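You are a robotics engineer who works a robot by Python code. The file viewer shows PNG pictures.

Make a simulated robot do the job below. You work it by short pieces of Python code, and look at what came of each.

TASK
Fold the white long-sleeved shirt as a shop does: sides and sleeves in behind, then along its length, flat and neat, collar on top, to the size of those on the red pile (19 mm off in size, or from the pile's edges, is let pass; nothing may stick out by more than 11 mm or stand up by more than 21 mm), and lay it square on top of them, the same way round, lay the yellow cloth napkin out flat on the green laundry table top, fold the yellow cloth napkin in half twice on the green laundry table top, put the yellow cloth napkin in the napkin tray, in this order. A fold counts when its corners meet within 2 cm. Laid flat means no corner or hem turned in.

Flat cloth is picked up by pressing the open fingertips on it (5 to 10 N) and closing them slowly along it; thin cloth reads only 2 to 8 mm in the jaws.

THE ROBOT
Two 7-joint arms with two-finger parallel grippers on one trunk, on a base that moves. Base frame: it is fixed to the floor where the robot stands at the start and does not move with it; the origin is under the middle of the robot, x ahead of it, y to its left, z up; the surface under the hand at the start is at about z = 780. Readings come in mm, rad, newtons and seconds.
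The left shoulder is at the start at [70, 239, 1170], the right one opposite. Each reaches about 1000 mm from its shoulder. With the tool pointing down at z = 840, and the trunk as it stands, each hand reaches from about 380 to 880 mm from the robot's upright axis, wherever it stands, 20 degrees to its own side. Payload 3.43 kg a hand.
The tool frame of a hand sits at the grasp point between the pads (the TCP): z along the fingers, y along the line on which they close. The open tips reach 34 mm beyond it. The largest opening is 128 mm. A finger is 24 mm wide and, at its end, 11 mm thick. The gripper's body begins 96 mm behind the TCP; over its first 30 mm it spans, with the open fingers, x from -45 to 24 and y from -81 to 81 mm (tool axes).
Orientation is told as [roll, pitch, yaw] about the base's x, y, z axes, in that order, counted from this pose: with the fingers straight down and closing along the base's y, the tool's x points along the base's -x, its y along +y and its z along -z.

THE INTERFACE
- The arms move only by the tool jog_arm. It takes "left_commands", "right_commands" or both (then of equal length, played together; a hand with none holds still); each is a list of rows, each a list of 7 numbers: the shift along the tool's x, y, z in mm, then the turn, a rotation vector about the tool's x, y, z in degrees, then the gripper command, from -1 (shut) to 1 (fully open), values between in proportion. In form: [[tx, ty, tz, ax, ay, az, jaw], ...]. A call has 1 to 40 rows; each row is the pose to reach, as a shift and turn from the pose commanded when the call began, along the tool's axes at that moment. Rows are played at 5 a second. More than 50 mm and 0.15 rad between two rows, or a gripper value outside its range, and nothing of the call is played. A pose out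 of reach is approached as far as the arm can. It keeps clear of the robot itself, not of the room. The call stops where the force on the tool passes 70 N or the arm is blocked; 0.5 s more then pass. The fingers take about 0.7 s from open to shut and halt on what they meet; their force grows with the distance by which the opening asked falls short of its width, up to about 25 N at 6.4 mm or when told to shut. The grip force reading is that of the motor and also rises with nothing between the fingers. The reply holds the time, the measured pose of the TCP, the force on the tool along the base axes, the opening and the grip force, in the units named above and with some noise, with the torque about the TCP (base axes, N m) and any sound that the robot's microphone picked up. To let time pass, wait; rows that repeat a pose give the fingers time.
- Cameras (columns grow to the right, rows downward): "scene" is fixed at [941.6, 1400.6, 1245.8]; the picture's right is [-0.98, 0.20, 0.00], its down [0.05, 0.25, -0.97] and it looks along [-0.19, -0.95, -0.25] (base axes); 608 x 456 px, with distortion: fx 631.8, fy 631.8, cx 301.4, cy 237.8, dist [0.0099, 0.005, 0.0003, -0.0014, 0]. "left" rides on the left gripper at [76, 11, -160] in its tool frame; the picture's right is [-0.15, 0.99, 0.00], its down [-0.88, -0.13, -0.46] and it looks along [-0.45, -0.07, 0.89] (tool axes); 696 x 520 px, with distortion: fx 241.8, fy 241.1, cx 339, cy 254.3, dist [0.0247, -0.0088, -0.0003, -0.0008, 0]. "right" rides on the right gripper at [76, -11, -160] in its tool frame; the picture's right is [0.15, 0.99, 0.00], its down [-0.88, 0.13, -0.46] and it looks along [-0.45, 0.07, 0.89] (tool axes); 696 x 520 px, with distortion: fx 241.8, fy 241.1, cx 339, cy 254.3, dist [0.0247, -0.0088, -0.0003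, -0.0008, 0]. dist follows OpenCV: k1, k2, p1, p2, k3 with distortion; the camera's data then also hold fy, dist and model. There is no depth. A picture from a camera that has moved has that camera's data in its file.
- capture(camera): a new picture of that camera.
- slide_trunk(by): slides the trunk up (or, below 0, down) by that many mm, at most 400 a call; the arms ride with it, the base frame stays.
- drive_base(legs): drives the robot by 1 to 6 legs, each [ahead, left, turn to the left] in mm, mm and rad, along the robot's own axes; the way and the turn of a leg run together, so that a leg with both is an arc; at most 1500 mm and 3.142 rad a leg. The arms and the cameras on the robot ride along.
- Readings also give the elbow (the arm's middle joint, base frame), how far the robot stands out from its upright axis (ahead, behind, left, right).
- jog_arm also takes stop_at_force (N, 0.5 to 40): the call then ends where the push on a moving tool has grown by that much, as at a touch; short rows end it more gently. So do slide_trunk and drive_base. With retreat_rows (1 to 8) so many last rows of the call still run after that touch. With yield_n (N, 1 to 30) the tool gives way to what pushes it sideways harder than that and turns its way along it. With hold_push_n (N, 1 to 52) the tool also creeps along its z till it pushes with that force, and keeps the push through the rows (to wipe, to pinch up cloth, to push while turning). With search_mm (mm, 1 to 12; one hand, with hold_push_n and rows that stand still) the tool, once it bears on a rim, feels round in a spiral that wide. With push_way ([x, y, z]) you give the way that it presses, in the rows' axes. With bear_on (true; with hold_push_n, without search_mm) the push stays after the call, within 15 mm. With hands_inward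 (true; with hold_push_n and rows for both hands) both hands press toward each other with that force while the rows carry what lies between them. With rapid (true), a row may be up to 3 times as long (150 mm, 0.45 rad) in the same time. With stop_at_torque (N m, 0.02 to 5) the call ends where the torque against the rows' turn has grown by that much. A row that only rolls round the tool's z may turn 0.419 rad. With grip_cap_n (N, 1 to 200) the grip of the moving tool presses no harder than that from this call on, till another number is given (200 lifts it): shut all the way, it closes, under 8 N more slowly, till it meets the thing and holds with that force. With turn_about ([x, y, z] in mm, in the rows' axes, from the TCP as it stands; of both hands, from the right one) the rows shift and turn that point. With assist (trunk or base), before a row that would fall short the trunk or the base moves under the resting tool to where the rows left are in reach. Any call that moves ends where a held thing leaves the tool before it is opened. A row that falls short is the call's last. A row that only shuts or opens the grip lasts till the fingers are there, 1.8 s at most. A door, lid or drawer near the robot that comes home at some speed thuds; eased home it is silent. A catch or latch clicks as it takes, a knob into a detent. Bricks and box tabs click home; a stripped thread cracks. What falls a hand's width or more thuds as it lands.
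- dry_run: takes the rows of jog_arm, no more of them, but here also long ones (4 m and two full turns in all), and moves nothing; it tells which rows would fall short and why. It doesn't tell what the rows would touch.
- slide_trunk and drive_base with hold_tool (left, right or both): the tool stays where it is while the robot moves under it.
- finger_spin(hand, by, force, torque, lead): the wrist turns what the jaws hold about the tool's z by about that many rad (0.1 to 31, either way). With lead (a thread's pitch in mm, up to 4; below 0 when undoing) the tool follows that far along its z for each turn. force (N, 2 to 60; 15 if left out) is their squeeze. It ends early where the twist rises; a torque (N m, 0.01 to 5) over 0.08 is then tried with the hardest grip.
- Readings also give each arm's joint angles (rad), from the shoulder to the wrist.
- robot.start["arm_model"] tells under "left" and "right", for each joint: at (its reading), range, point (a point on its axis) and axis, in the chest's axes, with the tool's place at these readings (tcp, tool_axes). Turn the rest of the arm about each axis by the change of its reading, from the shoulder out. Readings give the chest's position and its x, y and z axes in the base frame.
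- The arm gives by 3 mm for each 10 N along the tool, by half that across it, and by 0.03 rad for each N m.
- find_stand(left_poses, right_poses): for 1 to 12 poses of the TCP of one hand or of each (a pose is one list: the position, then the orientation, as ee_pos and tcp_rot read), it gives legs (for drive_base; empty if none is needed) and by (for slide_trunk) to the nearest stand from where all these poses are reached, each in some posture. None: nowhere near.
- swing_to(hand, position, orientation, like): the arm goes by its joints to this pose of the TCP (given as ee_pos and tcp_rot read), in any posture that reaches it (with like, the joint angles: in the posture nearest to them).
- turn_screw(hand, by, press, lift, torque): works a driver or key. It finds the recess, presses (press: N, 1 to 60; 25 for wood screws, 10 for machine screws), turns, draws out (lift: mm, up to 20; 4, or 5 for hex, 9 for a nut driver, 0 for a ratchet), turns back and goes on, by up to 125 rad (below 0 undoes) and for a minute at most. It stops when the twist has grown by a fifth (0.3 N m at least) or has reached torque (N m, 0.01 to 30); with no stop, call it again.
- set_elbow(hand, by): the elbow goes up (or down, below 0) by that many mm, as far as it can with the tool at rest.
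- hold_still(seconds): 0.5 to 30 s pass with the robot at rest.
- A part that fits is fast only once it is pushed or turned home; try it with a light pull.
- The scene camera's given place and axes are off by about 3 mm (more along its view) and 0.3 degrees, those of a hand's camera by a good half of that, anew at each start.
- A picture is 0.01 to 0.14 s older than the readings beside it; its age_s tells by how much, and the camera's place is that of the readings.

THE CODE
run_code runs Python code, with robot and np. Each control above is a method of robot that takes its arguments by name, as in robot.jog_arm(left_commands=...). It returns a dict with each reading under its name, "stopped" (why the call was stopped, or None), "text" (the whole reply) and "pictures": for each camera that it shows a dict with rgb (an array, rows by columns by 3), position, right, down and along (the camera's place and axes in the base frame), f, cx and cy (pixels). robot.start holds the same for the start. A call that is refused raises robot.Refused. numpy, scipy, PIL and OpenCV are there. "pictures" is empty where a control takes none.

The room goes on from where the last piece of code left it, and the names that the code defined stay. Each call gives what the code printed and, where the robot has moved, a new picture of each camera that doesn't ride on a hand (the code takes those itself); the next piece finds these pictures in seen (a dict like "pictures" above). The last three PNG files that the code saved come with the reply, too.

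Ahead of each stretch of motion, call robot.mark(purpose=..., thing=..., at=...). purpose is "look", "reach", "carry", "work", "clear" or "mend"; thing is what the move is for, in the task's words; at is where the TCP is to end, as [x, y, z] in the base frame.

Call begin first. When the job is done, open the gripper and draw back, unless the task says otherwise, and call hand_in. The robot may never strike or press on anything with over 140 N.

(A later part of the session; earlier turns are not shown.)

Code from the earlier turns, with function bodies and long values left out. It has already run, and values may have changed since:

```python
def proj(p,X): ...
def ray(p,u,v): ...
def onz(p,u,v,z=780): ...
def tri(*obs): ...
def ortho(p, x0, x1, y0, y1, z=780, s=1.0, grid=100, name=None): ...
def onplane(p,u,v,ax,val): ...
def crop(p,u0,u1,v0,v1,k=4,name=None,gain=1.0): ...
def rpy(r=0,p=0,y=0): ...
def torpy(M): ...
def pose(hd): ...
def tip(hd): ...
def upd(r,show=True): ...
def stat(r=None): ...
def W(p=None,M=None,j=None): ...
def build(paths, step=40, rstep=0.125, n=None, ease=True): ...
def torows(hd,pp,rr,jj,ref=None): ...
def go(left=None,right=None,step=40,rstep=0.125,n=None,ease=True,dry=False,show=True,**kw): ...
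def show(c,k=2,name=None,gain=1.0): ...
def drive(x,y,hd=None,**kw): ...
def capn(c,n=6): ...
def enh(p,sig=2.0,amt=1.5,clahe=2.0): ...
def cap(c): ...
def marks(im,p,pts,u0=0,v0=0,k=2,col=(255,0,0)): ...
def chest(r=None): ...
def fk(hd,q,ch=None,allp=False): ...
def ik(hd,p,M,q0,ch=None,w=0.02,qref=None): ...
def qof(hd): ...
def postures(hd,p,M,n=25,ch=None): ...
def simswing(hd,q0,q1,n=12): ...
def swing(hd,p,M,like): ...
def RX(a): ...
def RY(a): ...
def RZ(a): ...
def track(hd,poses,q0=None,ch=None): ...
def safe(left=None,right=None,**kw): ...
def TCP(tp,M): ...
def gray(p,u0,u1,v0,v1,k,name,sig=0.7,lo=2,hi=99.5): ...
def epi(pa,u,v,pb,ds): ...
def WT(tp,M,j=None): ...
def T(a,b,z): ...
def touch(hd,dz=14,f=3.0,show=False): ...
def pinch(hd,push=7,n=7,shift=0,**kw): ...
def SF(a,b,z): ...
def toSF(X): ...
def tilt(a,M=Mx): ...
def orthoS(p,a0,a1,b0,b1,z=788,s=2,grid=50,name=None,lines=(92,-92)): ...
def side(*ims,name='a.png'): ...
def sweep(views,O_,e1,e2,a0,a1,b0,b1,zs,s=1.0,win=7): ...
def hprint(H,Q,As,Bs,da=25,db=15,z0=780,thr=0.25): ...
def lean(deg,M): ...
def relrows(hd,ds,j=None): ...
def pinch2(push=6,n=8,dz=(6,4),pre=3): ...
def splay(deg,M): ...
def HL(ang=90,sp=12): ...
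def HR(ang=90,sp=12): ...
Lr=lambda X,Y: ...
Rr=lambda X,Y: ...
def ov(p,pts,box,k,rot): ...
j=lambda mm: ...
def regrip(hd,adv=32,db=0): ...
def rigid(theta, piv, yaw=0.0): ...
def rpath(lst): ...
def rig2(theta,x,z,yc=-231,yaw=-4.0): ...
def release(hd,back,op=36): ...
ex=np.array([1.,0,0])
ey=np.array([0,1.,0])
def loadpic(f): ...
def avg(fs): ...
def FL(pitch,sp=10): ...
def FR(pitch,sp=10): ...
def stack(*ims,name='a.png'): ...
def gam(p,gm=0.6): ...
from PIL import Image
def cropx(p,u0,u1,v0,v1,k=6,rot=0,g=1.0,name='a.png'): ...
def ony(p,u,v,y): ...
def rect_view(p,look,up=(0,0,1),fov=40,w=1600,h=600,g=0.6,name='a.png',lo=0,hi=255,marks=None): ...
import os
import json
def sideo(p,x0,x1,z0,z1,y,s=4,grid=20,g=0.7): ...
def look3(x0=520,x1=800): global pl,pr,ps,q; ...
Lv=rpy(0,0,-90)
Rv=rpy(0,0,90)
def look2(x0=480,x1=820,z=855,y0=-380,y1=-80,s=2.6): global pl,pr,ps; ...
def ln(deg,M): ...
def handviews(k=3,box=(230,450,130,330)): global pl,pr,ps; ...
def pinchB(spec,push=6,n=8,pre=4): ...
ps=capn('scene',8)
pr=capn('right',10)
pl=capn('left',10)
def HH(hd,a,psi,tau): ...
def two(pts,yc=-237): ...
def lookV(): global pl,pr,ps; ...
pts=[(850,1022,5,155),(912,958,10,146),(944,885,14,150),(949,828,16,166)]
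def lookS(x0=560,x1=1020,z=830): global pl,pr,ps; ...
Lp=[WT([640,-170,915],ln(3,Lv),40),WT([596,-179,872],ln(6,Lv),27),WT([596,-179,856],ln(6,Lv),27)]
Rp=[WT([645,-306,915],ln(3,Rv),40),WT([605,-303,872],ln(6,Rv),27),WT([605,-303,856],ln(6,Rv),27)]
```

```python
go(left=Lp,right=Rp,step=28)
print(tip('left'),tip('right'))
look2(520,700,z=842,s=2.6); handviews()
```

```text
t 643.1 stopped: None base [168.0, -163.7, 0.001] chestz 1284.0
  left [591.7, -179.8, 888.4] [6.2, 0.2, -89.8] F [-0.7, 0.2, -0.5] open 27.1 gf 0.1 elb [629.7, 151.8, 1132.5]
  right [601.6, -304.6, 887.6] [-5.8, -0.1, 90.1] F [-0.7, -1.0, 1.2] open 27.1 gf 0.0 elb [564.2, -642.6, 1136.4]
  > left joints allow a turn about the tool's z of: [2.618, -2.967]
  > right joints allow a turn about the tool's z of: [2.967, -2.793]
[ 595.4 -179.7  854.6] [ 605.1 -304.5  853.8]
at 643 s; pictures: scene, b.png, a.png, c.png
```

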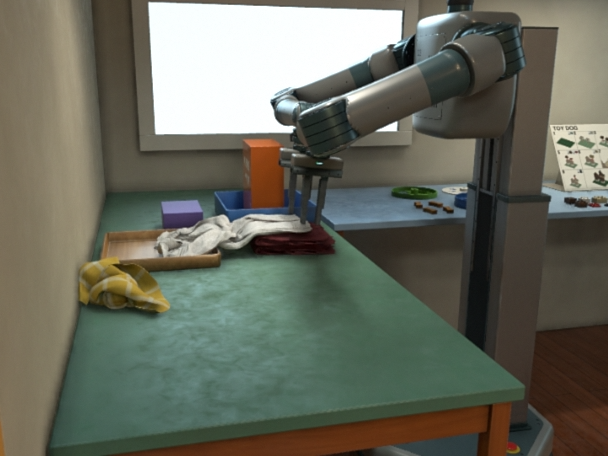

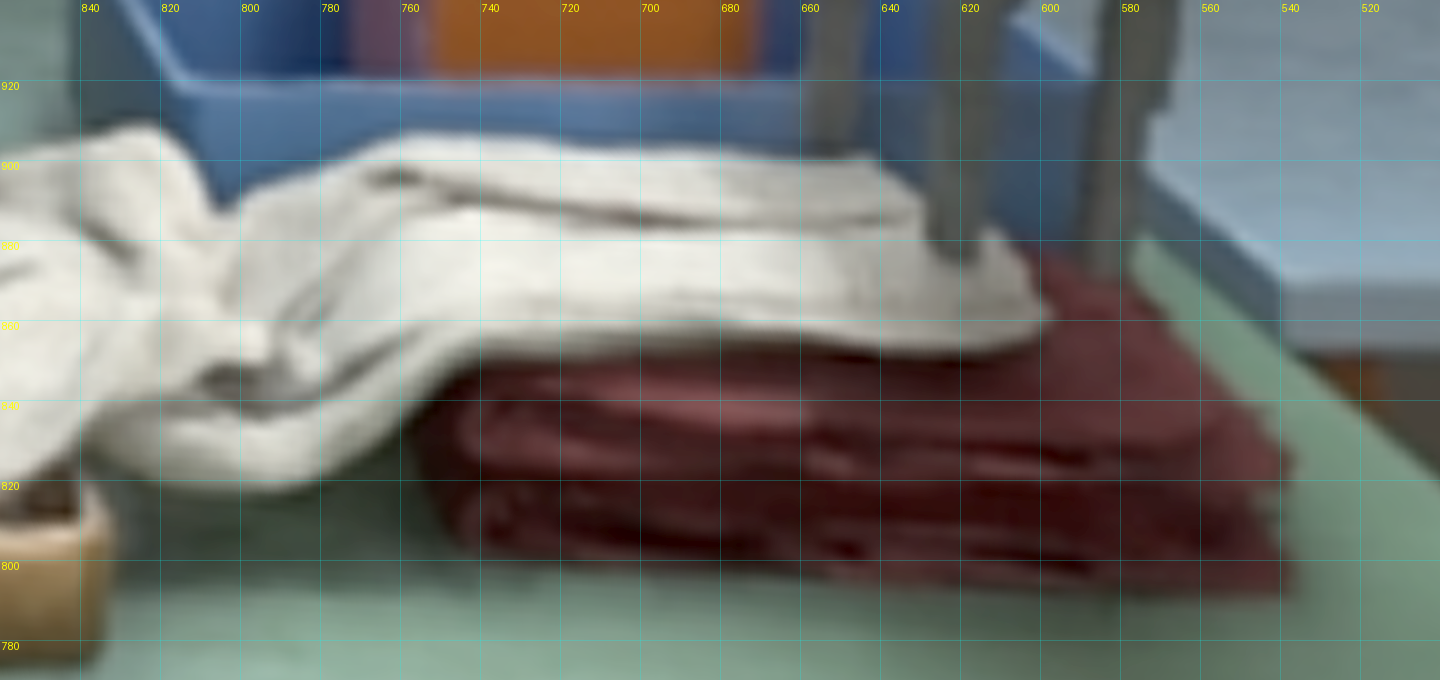

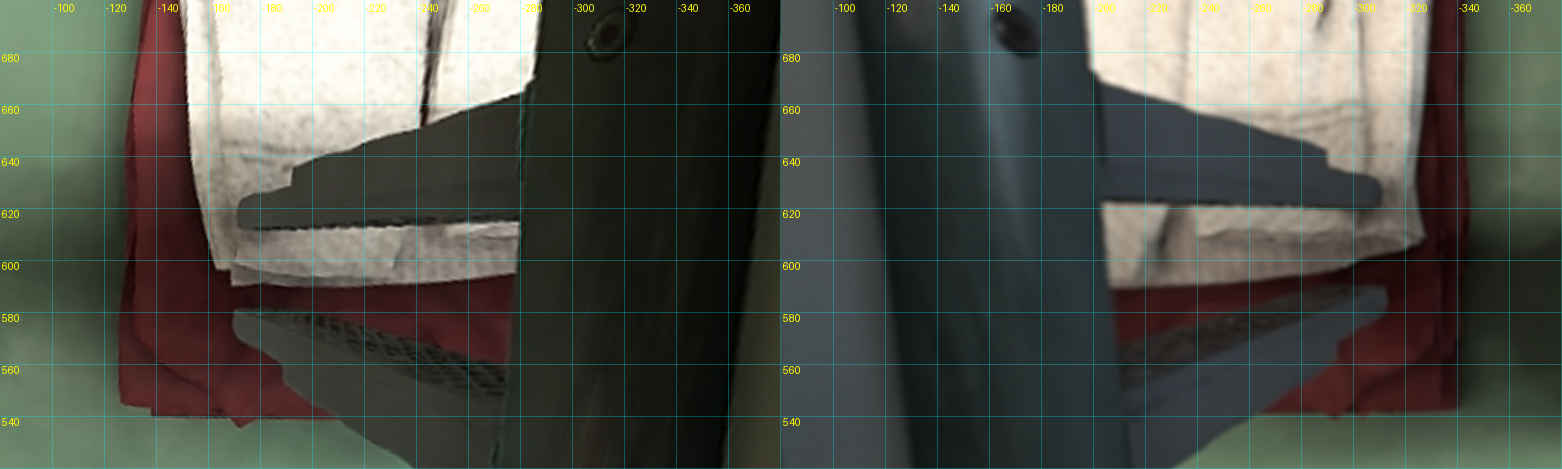

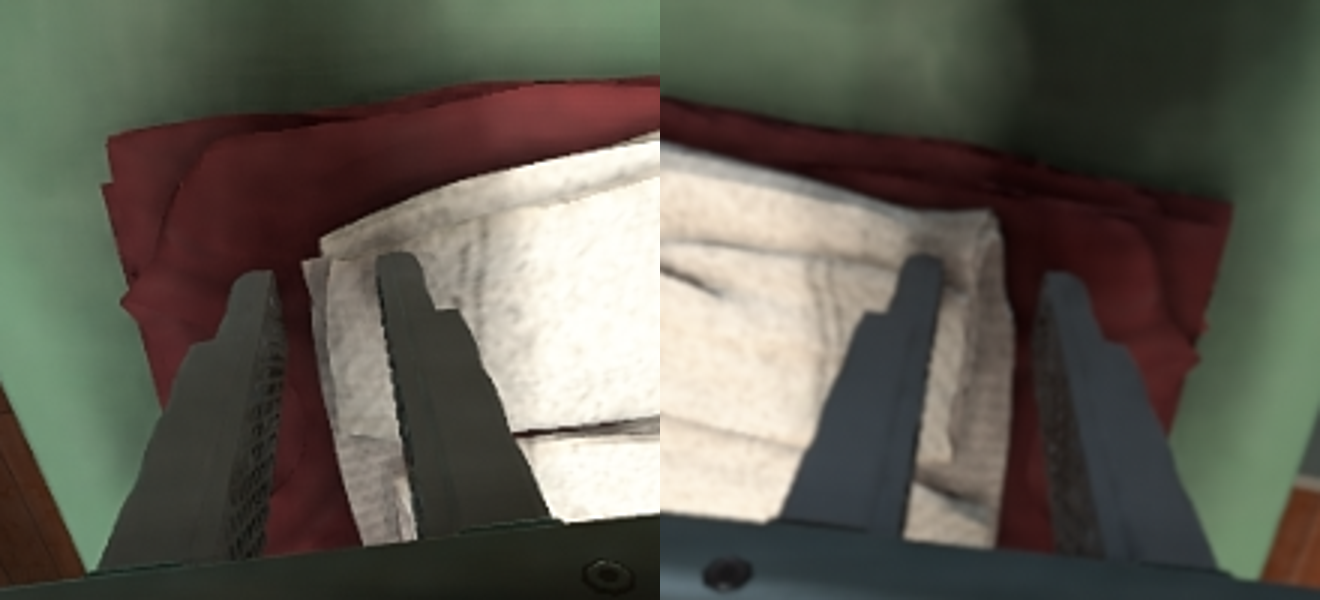

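```python
r=pinchB({'left':(3,13,0),'right':(-4,13,0)},push=6,n=7)
print(tip('left'),tip('right'))
look2(520,700,z=842,s=2.6); handviews()
```

```text
t 646.4 stopped: None base [168.0, -163.7, 0.001] chestz 1284.0
  left [597.4, -179.0, 875.3] [6.4, 0.0, -90.1] F [3.3, -1.1, 7.2] open 4.3 gf 24.8 elb [625.7, 153.9, 1130.6]
  right [609.3, -303.9, 876.5] [-6.5, -0.6, 90.1] F [4.5, -1.3, 7.8] open 3.2 gf 25.8 elb [559.5, -643.3, 1131.2]
  > left joints allow a turn about the tool's z of: [2.618, -2.967]
  > right joints allow a turn about the tool's z of: [2.793, -2.793]
[ 601.2 -179.   841.5] [ 613.1 -303.6  842.7]
at 646 s; pictures: scene, b.png, a.png, c.png
```

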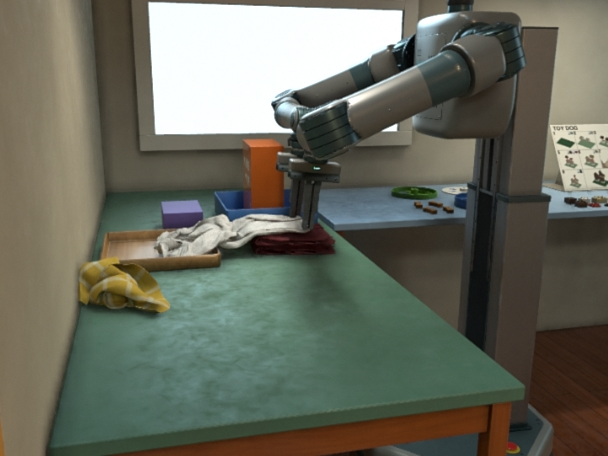

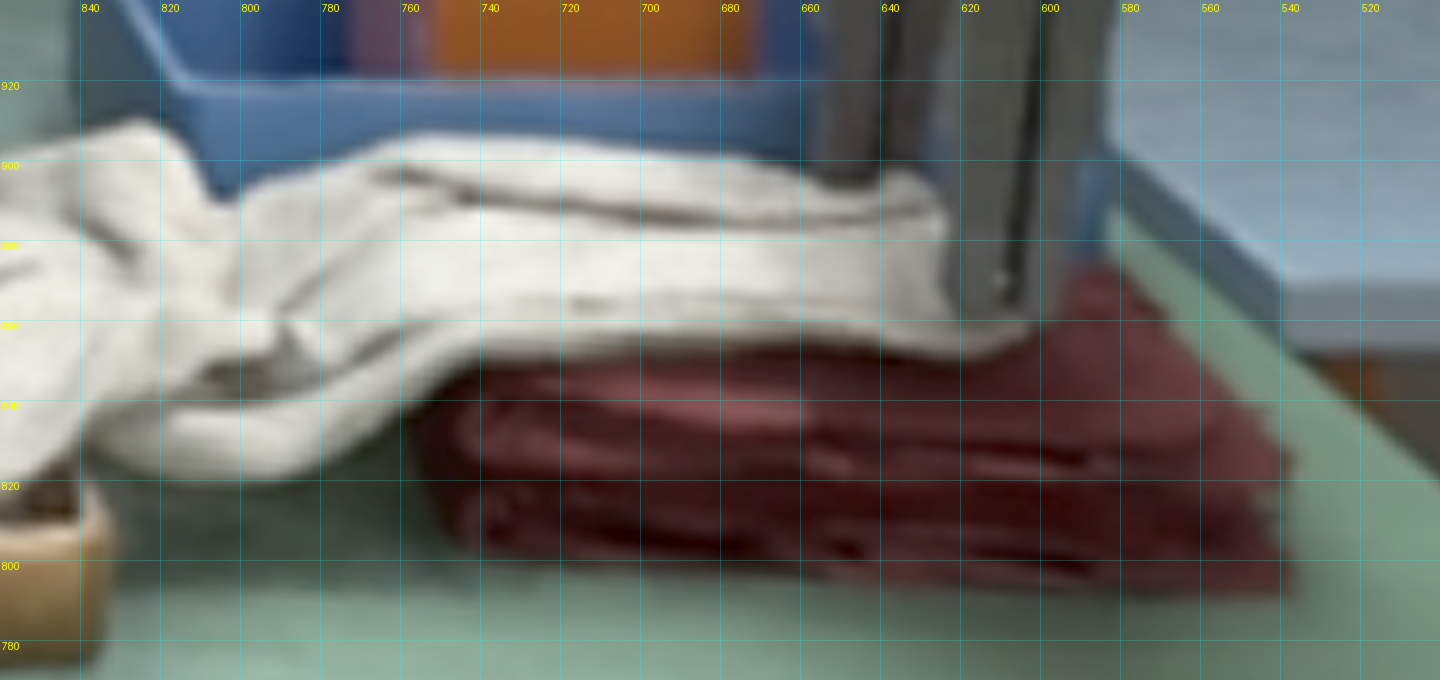

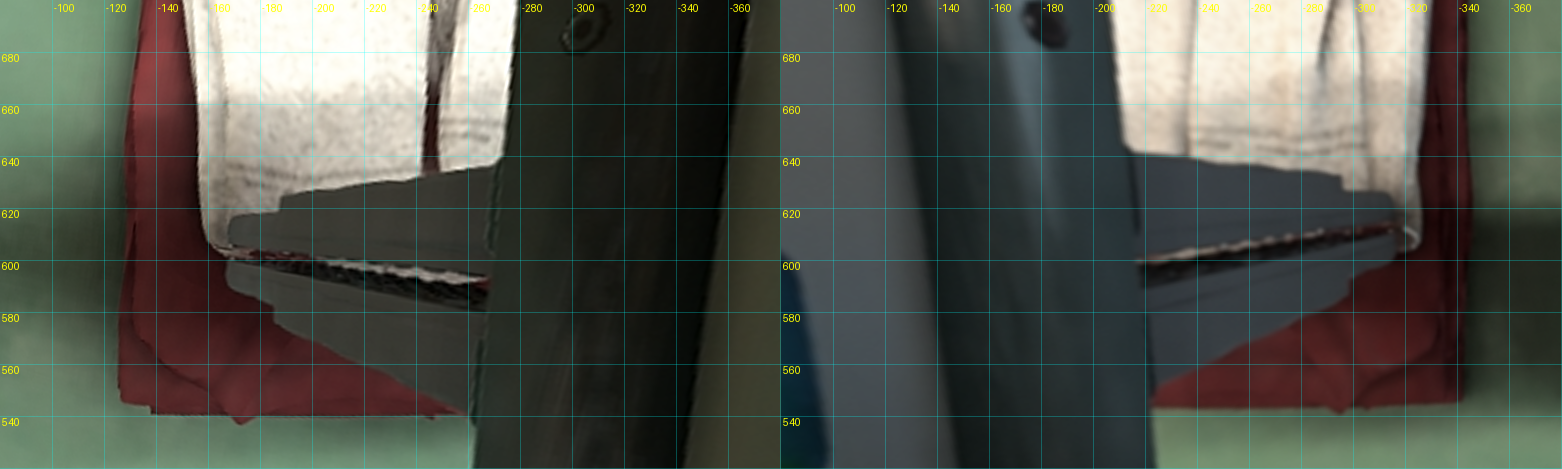

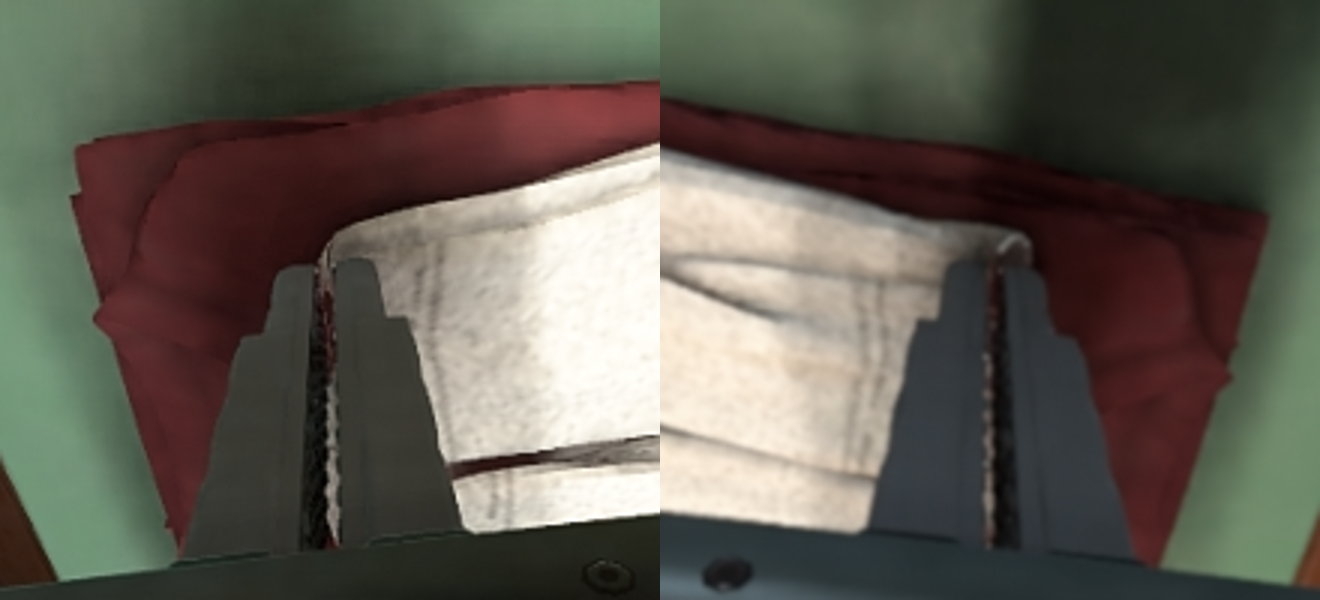

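```python
robot.mark(purpose='mend',thing='white long-sleeved shirt',at=[550,-167,880])
safe(left=[WT([599,-179,851],ln(6,Lv),0),WT([578,-173,852],ln(8,Lv),0),WT([554,-167,848],ln(10,Lv),0)],right=[WT([611,-303,852],ln(6,Rv),0),WT([585,-297,853],ln(8,Rv),0),WT([557,-291,849],ln(10,Rv),0)],step=9)
print(tip('left'),tip('right'))
lookS(500,900,z=842)
```

```text
dry 9 every row is in reach
t 648.7 stopped: None base [168.1, -163.7, 0.001] chestz 1284.0
  left [547.7, -167.3, 879.4] [9.6, 0.1, -90.1] F [1.4, 0.6, 1.6] open 4.2 gf 25.5 elb [621.7, 149.7, 1116.0]
  right [549.1, -291.0, 880.9] [-9.6, 0.5, 90.1] F [1.3, -0.6, 1.4] open 3.3 gf 25.1 elb [557.6, -623.1, 1107.2]
  > left joints allow a turn about the tool's z of: [2.618, -2.793]
  > right joints allow a turn about the tool's z of: [2.967, -2.618]
[ 553.4 -167.3  845.9] [ 554.8 -291.3  847.4]
at 649 s; pictures: scene, b.png, a.png
```

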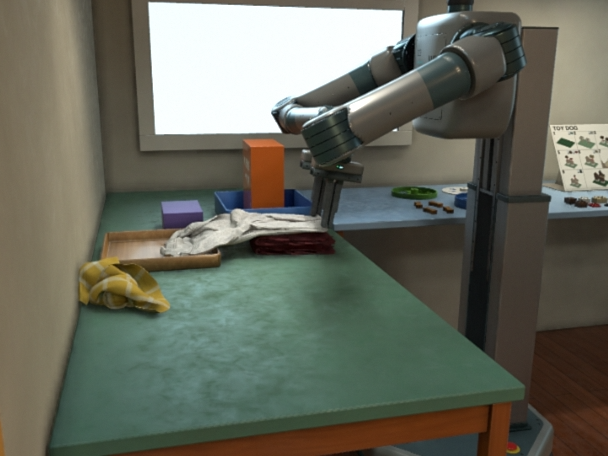

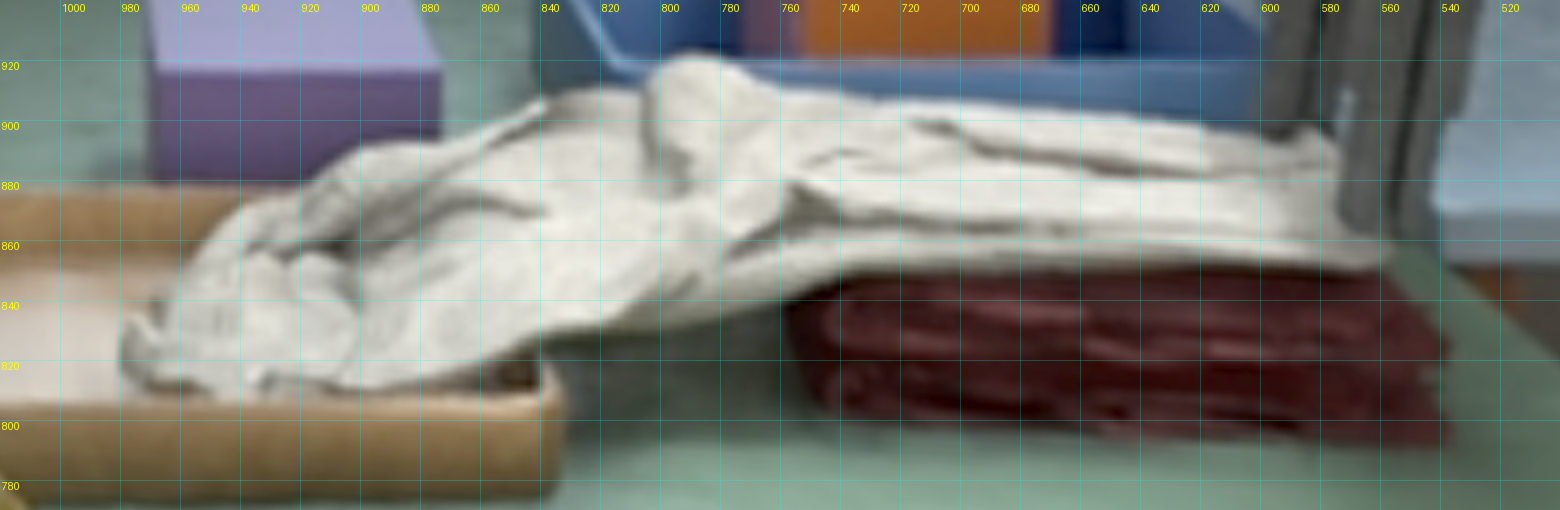

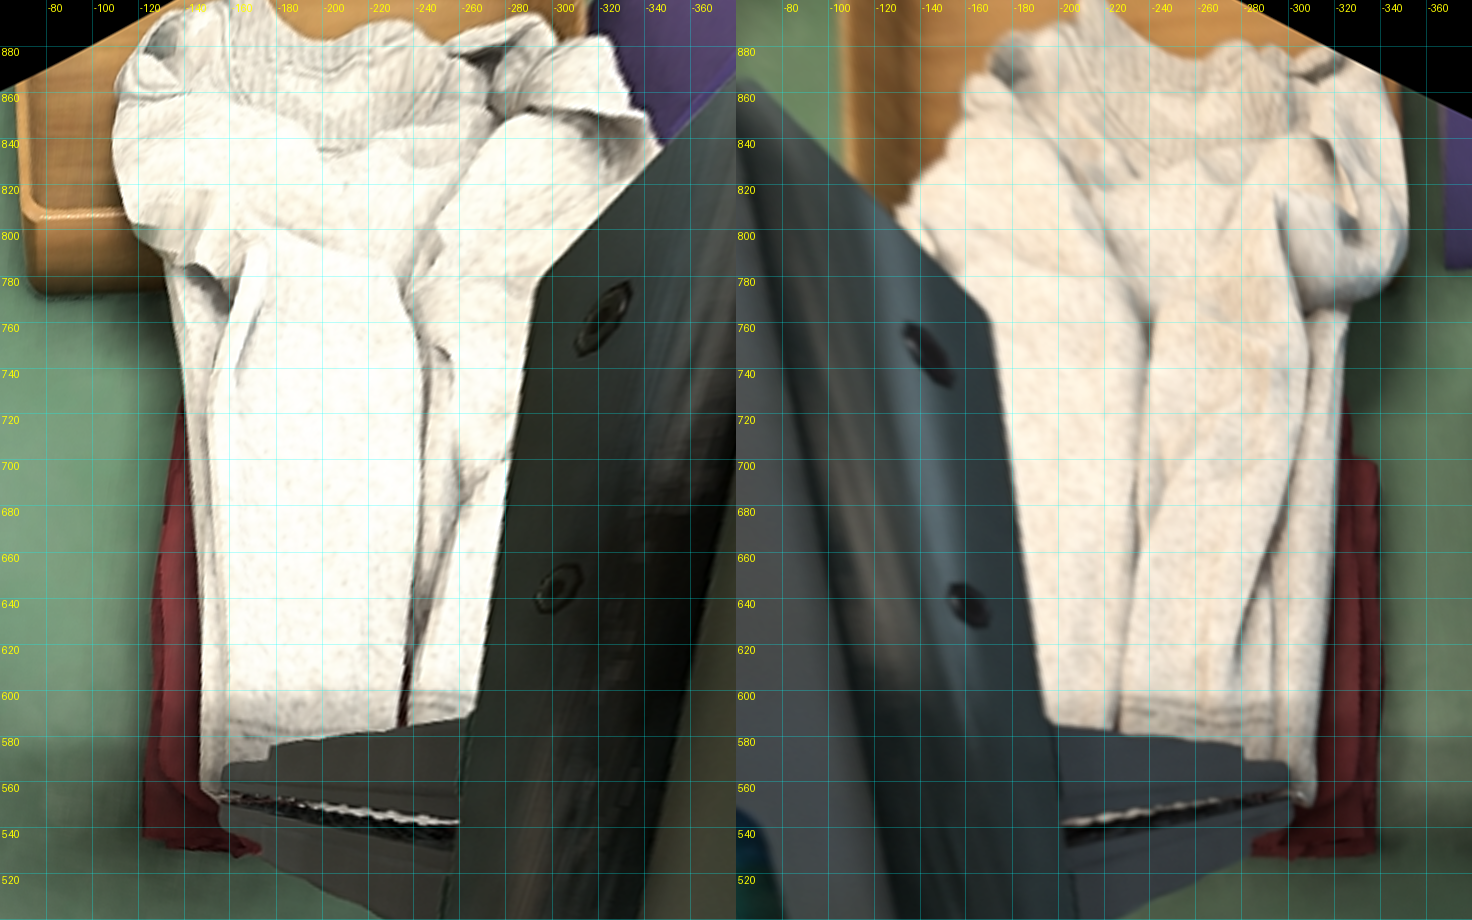

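```python
safe(left=[WT([546,-167,848],ln(10,Lv),24),WT([530,-167,851],ln(8,Lv),28),WT([524,-166,875],ln(4,Lv),30),WT([600,-150,960],Lv,70),WT([740,-130,985],Lv,110)],
     right=[WT([547,-291,849],ln(10,Rv),24),WT([531,-291,852],ln(8,Rv),28),WT([525,-292,875],ln(4,Rv),30),WT([600,-305,960],Rv,70),WT([740,-320,985],Rv,110)],step=22)
lookS(500,1000,z=830)
```

```text
dry 16 every row is in reach
t 652.8 stopped: None base [168.0, -163.7, 0.001] chestz 1282.0
  left [737.3, -128.5, 1021.3] [0.2, 0.0, -90.0] F [-0.1, 0.3, -0.3] open 110.2 gf 0.0 elb [642.1, 193.6, 1227.0]
  right [738.8, -320.2, 1016.3] [0.2, -0.1, 90.0] F [-0.2, 0.1, 0.0] open 110.3 gf 0.2 elb [598.9, -626.9, 1220.5]
  > left joints allow a turn about the tool's z of: [2.793, -3.142]
  > right joints allow a turn about the tool's z of: [3.316, -2.618]
at 653 s; pictures: scene, b.png, a.png
```

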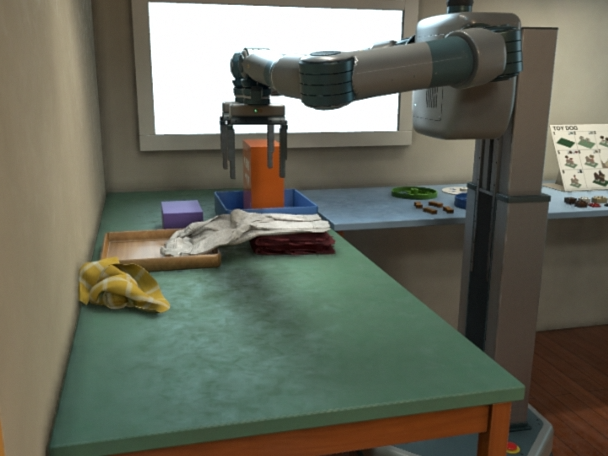

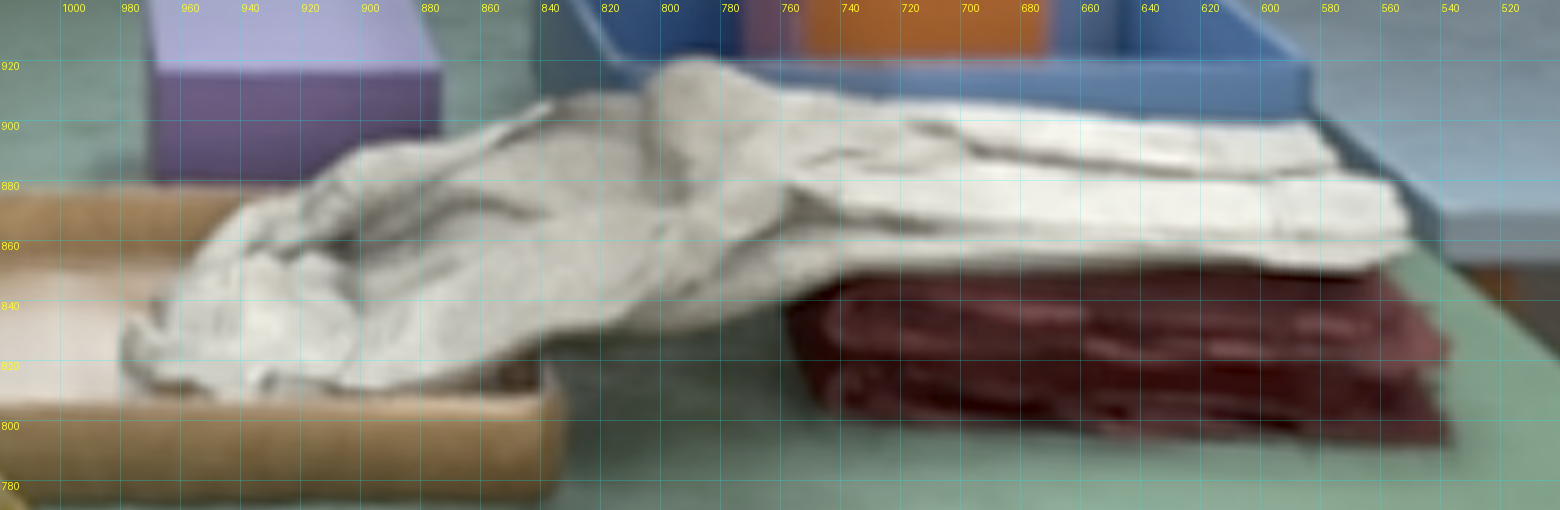

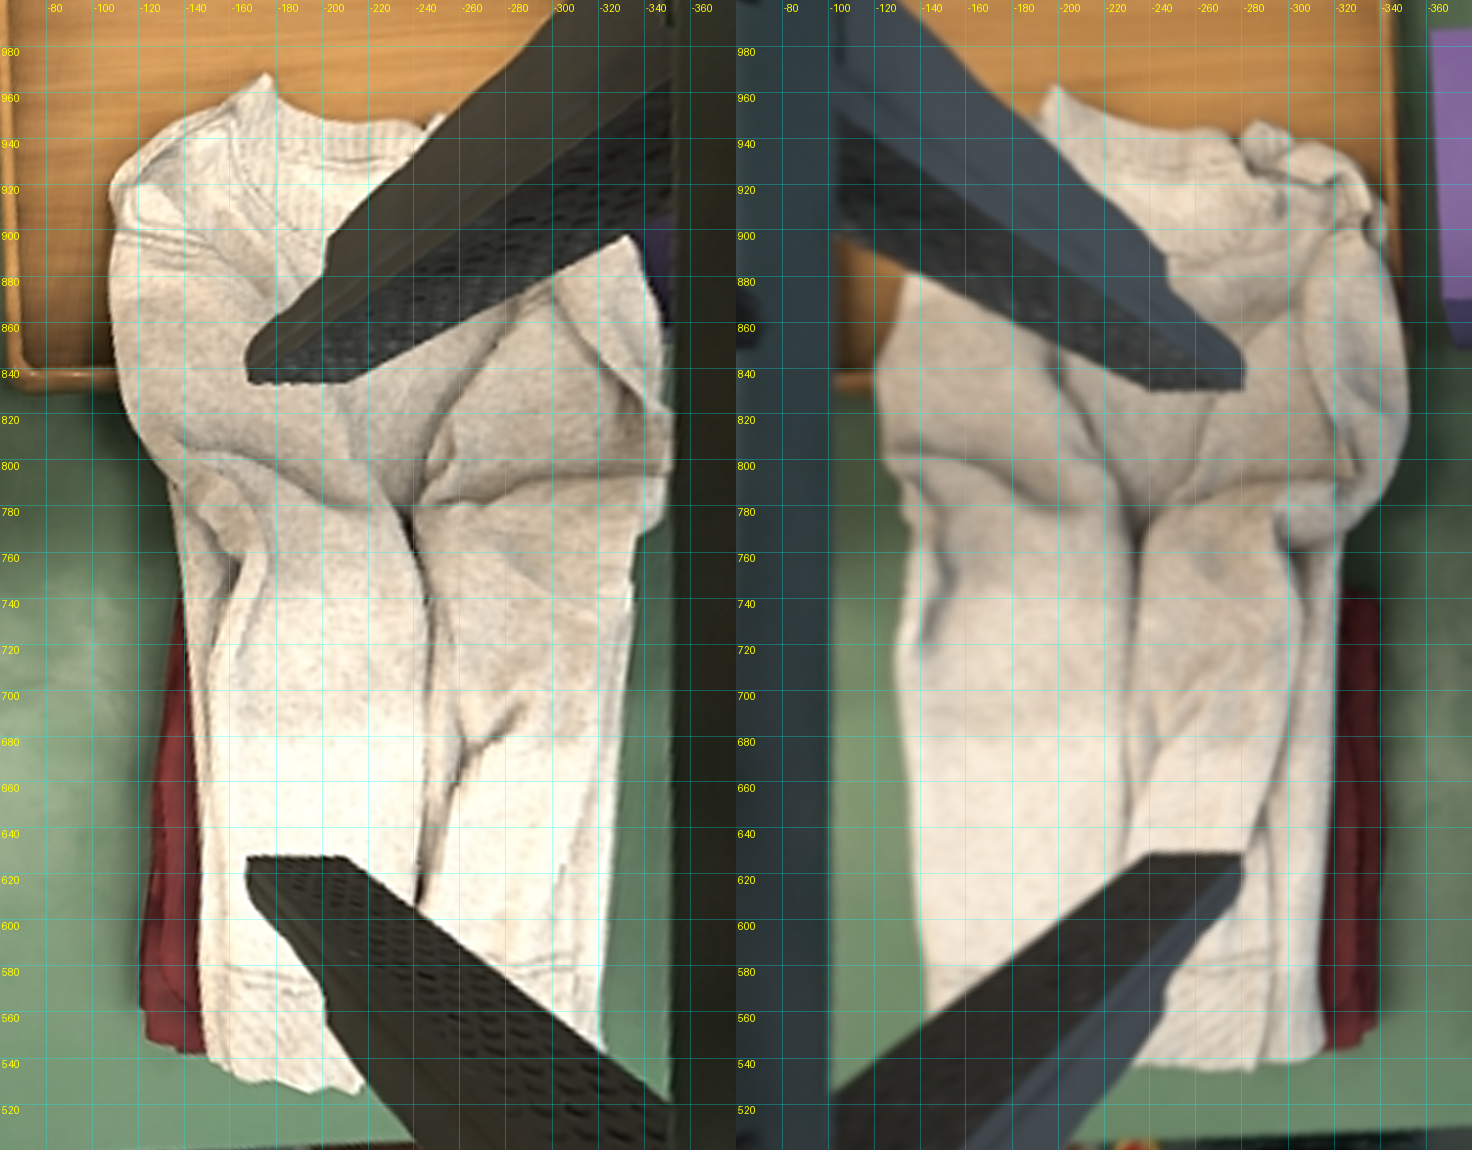

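```python
robot.mark(purpose='mend',thing='white long-sleeved shirt',at=[890,-125,940])
safe(left=WT([890,-125,905],Lv,125),right=WT([890,-322,905],Rv,125))
pr=capn('right',8); pl=capn('left',8)
side(ortho(pl,740,1000,-260,-70,z=812,s=4,grid=20),ortho(pr,740,1000,-380,-190,z=812,s=4,grid=20),name='a.png')
side(ortho(pr,740,1000,-260,-70,z=812,s=4,grid=20),ortho(pl,740,1000,-380,-190,z=812,s=4,grid=20),name='b.png')
```

```text
dry 6 every row is in reach
t 654.6 stopped: None base [168.0, -163.7, 0.001] chestz 1282.1
  left [891.5, -126.5, 936.9] [-0.3, -0.1, -90.0] F [0.0, 0.3, 0.4] open 123.6 gf 0.1 elb [653.2, 116.9, 1196.0]
  right [890.7, -322.0, 940.2] [0.1, 0.1, 90.0] F [0.2, 0.3, 2.2] open 123.7 gf 0.0 elb [629.9, -547.1, 1193.5]
  > left joints allow a turn about the tool's z of: [2.269, -4.363]
  > right joints allow a turn about the tool's z of: [3.84, -2.094]
at 655 s; pictures: scene, a.png, b.png
```

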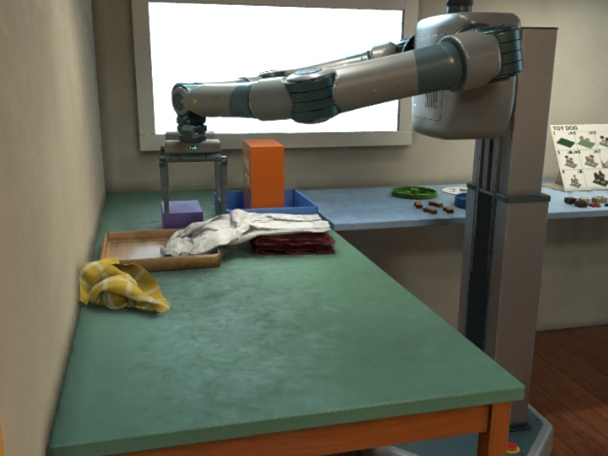

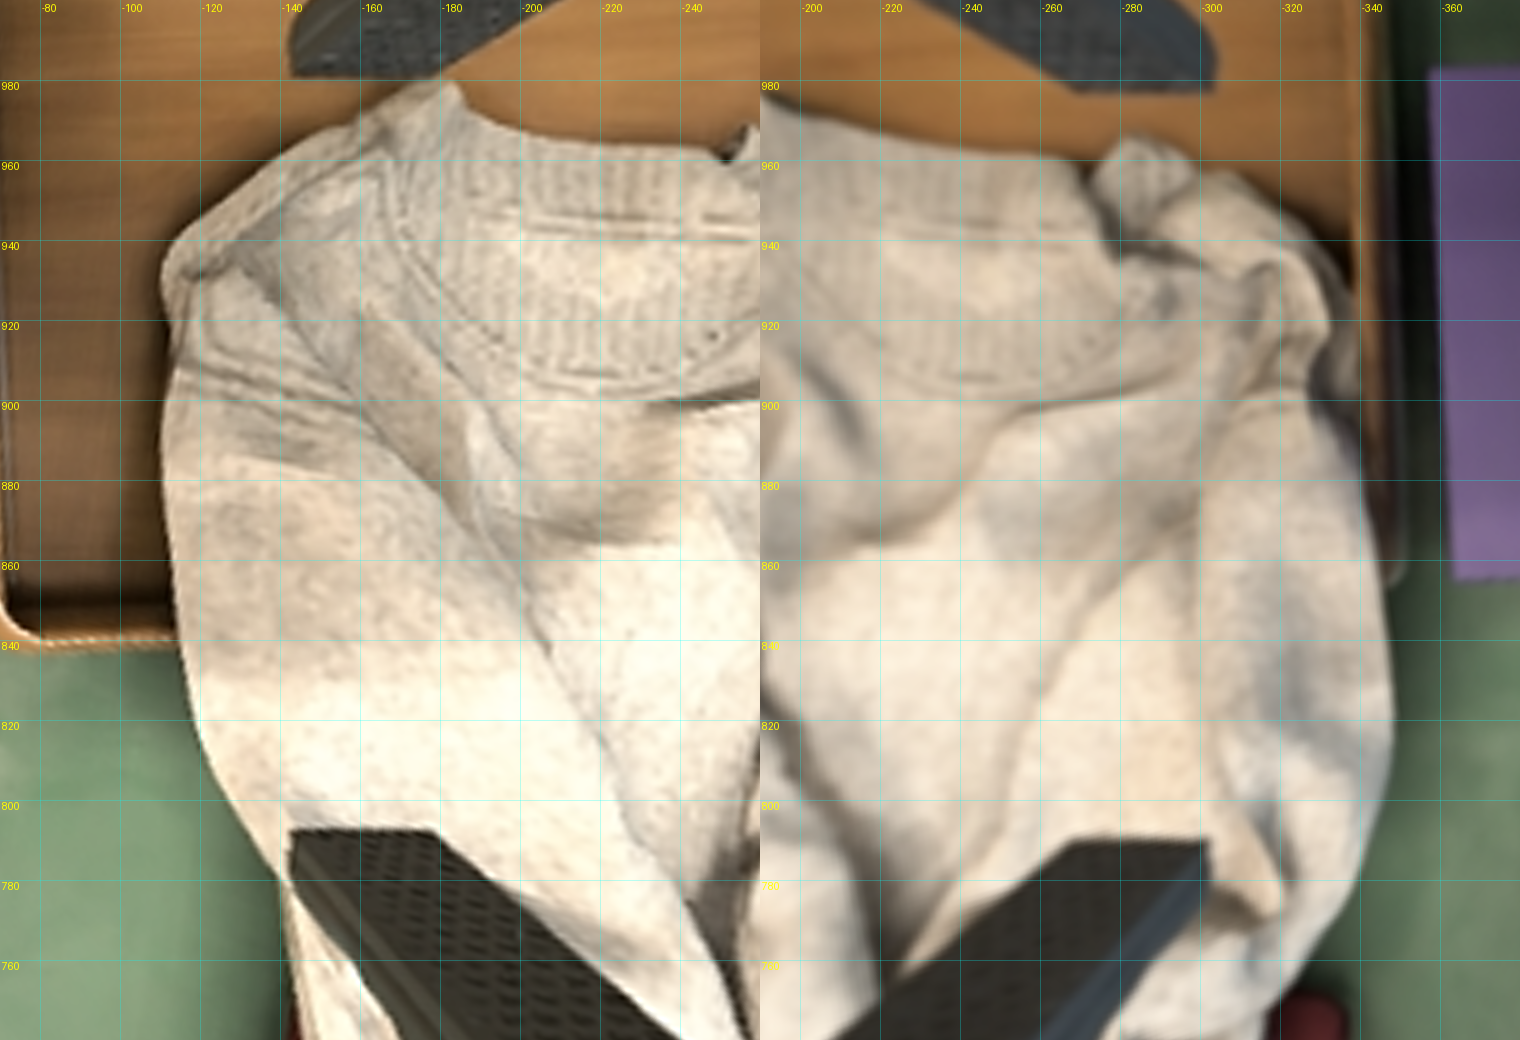

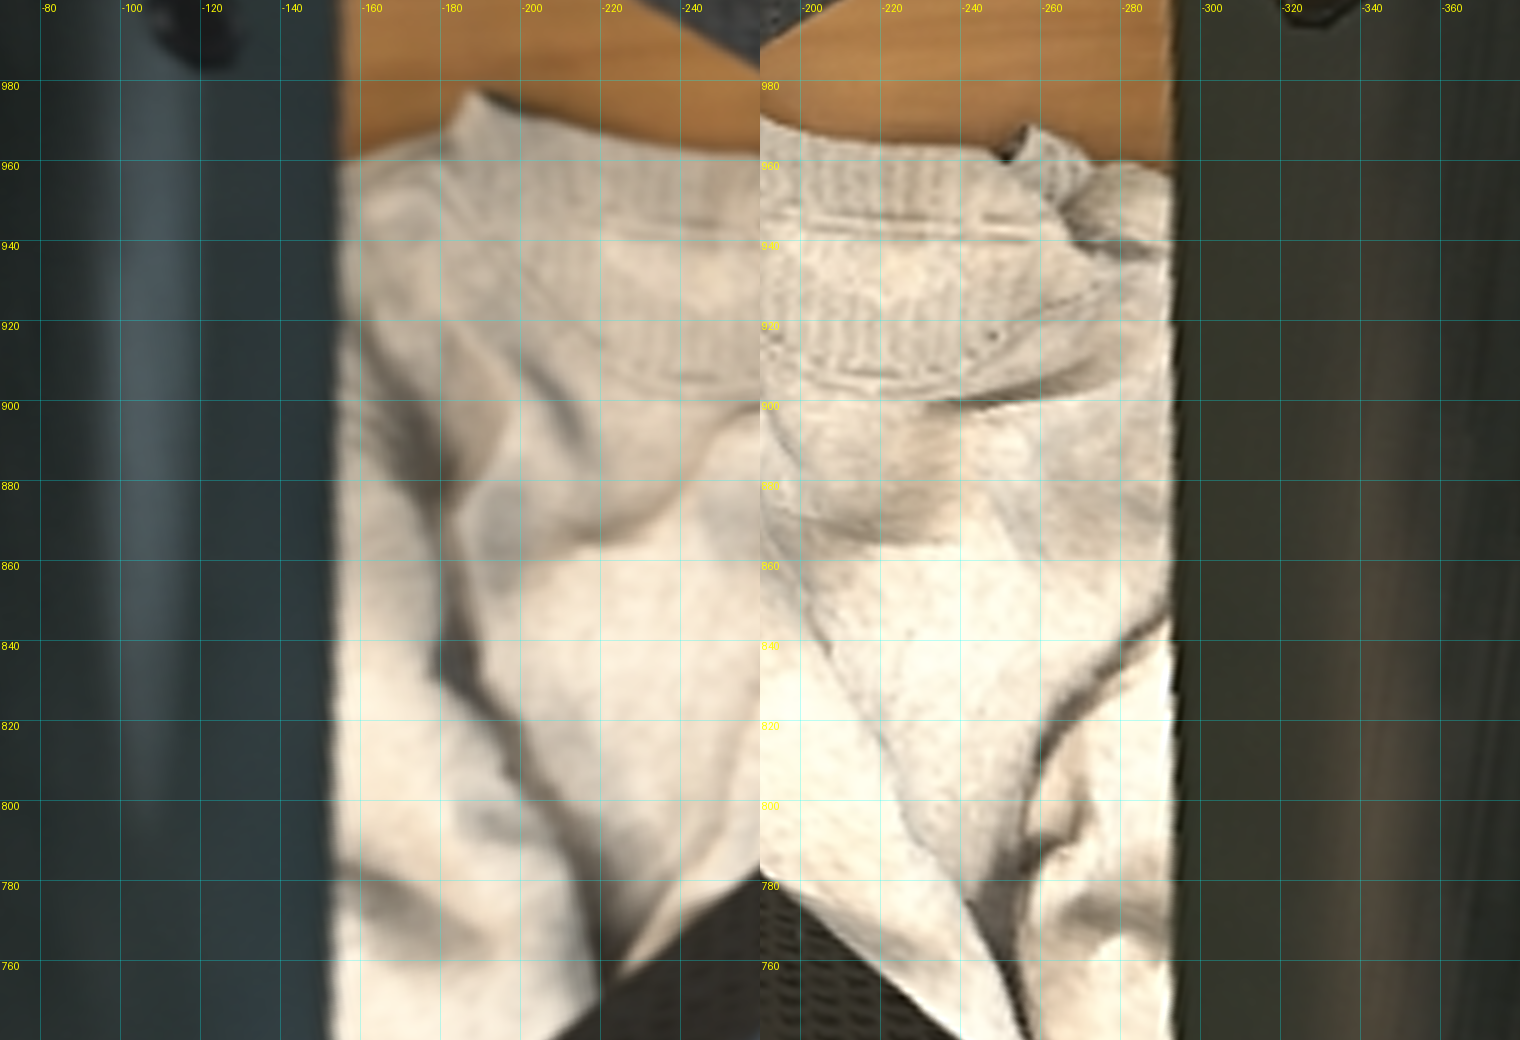

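```python
def lastgroup(cam,back=1):
    fs_=sorted([f for f in os.listdir('pics') if f.endswith(cam+'.png')],key=lambda f:int(f.split('_')[0]))
    groups=[]
    for f in fs_[-80:]:
        pos=np.array(json.load(open('pics/'+f.replace('png','json')))['position'])
        if groups and np.linalg.norm(pos-groups[-1][0])<2: groups[-1][1].append(f)
        else: groups.append((pos,[f]))
    g=groups[-1-back][1]; q=loadpic(g[-1]); q['rgb']=np.mean([np.asarray(Image.open('pics/'+f).convert('RGB'),float) for f in g],0).astype(np.uint8); return q
pl0=lastgroup('left'); pr0=lastgroup('right'); print(pl0['position'],pr0['position'])
```

```text
[ 747.9  -51.6 1182.1] [ 750.8 -395.2 1174.9]
at 655 s; pictures: none, as the robot has not moved
```

```python
for views,b0,b1 in (([pl0,pl],-230,-90),([pr0,pr],-360,-230)):
    H,Q,As,Bs=sweep(views,np.zeros(3),ex,ey,740,980,b0,b1,list(range(782,880,2)),win=5)
    hprint(H,Q,As,Bs,da=20,db=10,z0=0)
```

```text
-90 -100 -110 -120 -130 -140 -150 -160 -170 -180 -190 -200 -210 -220
  980  786  788  788  788  788  796  798  798  800  800  796  796  794  794
  960  788  788  788  808  804  804  802  806  806  800  798  796  794  794
  940  842  788  802  802  808  810  800  800  798  796  796  794  794  794
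  920  834  788  804  810  810  808  800  800  800  798  794  794  792  846
  900  786  816  810  810  812  814  816  814  808  804  804  798  790  872
  880  788  818  818  818  820  824  826  824  822  820  816  866  856  842
  860  812  860  832  808  828  832  836  836    .    .  824  806  794  792
  840  816  816  816  802  782  838  838    .    .    .  810  784    .  878
  820    .  802  822  824  836  838  836  836  874  810  808  824  826  820
  800  814  820  822  830  832  824  824  846  852  856  856  842  836  806
  780  878  868  820  802  826  816  818  862  792  804  876  816  844  842
  760  782  784  782  782  860  822  812  810  872  836  848  802  826  850
      -230 -240 -250 -260 -270 -280 -290 -300 -310 -320 -330 -340 -350
  980  860  860  860  802  808  812  816  818  784  786  816  824  828
  960  788  790  794  796  796  792  790  850  798  802  810  826  838
  940  790  792  796  800  802  802  802  802  806  806  800  810  832
  920  788  790  792  792  794  794  796  800  804  808  818  824  832
  900  846  848  798  802  802  800  798  802  812  822  824  868  820
  880  848  802  804  804  802  802  808  818  826  834  834  828  830
  860  798  804  810    .  852  870  826  830  838  838  834  834  840
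  840  870  792    .  846  784  800  828  836  844  844  836  834  840
  820  814  792  810  822  826  826  828  874  876  856  846  844  842
  800  814  822  796  828  824  828  828  830  806  852  854  816  814
  780  832  824  782  838  840  830  782  870  858  854  842  834  832
  760  830  838  782  808  836  844  782  866  860  854  874  878  782
at 655 s; pictures: none, as the robot has not moved
```

```python
robot.mark(purpose='mend',thing='white long-sleeved shirt',at=[902,-131,835])
safe(left=[WT([901,-131,850],Lv,32),WT([902,-131,817],Lv,30)],right=[WT([893,-317,855],Rv,32),WT([893,-317,826],Rv,30)],step=22,show=False)
print(tip('left'),tip('right'))
r=pinchB({'left':(0,14,0),'right':(0,20,0)},push=3,n=7)
print(tip('left'),tip('right'))
def lookT(z=812,x0=780,x1=1000):
    global pl,pr,ps
    pr=capn('right',6); pl=capn('left',6); ps=capn('scene',8)
    side(ortho(pl,x0,x1,-260,-70,z=z,s=4,grid=20),ortho(pr,x0,x1,-380,-190,z=z,s=4,grid=20),name='a.png')
    sideo(ps,700,1020,770,940,-133,s=4).save('b.png')
lookT()
```

```text
dry 5 every row is in reach
[ 903.7 -128.9  815.7] [ 892.9 -316.5  827.4]
t 661.0 stopped: None base [168.0, -163.7, 0.001] chestz 1281.6
  left [902.2, -129.4, 824.8] [0.1, 0.3, -89.8] F [0.1, -0.3, 3.2] open 3.3 gf 24.8 elb [636.2, 74.8, 1139.6]
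  right [893.6, -316.3, 831.1] [0.1, 0.0, 90.1] F [-1.2, 0.3, 2.6] open 2.4 gf 25.0 elb [625.0, -516.0, 1137.1]
  > left joints allow a turn about the tool's z of: [2.094, -3.84]
  > right joints allow a turn about the tool's z of: [4.538, -2.094]
[ 902.3 -129.2  790.8] [ 893.5 -316.3  797.1]
at 661 s; pictures: scene, a.png, b.png
```

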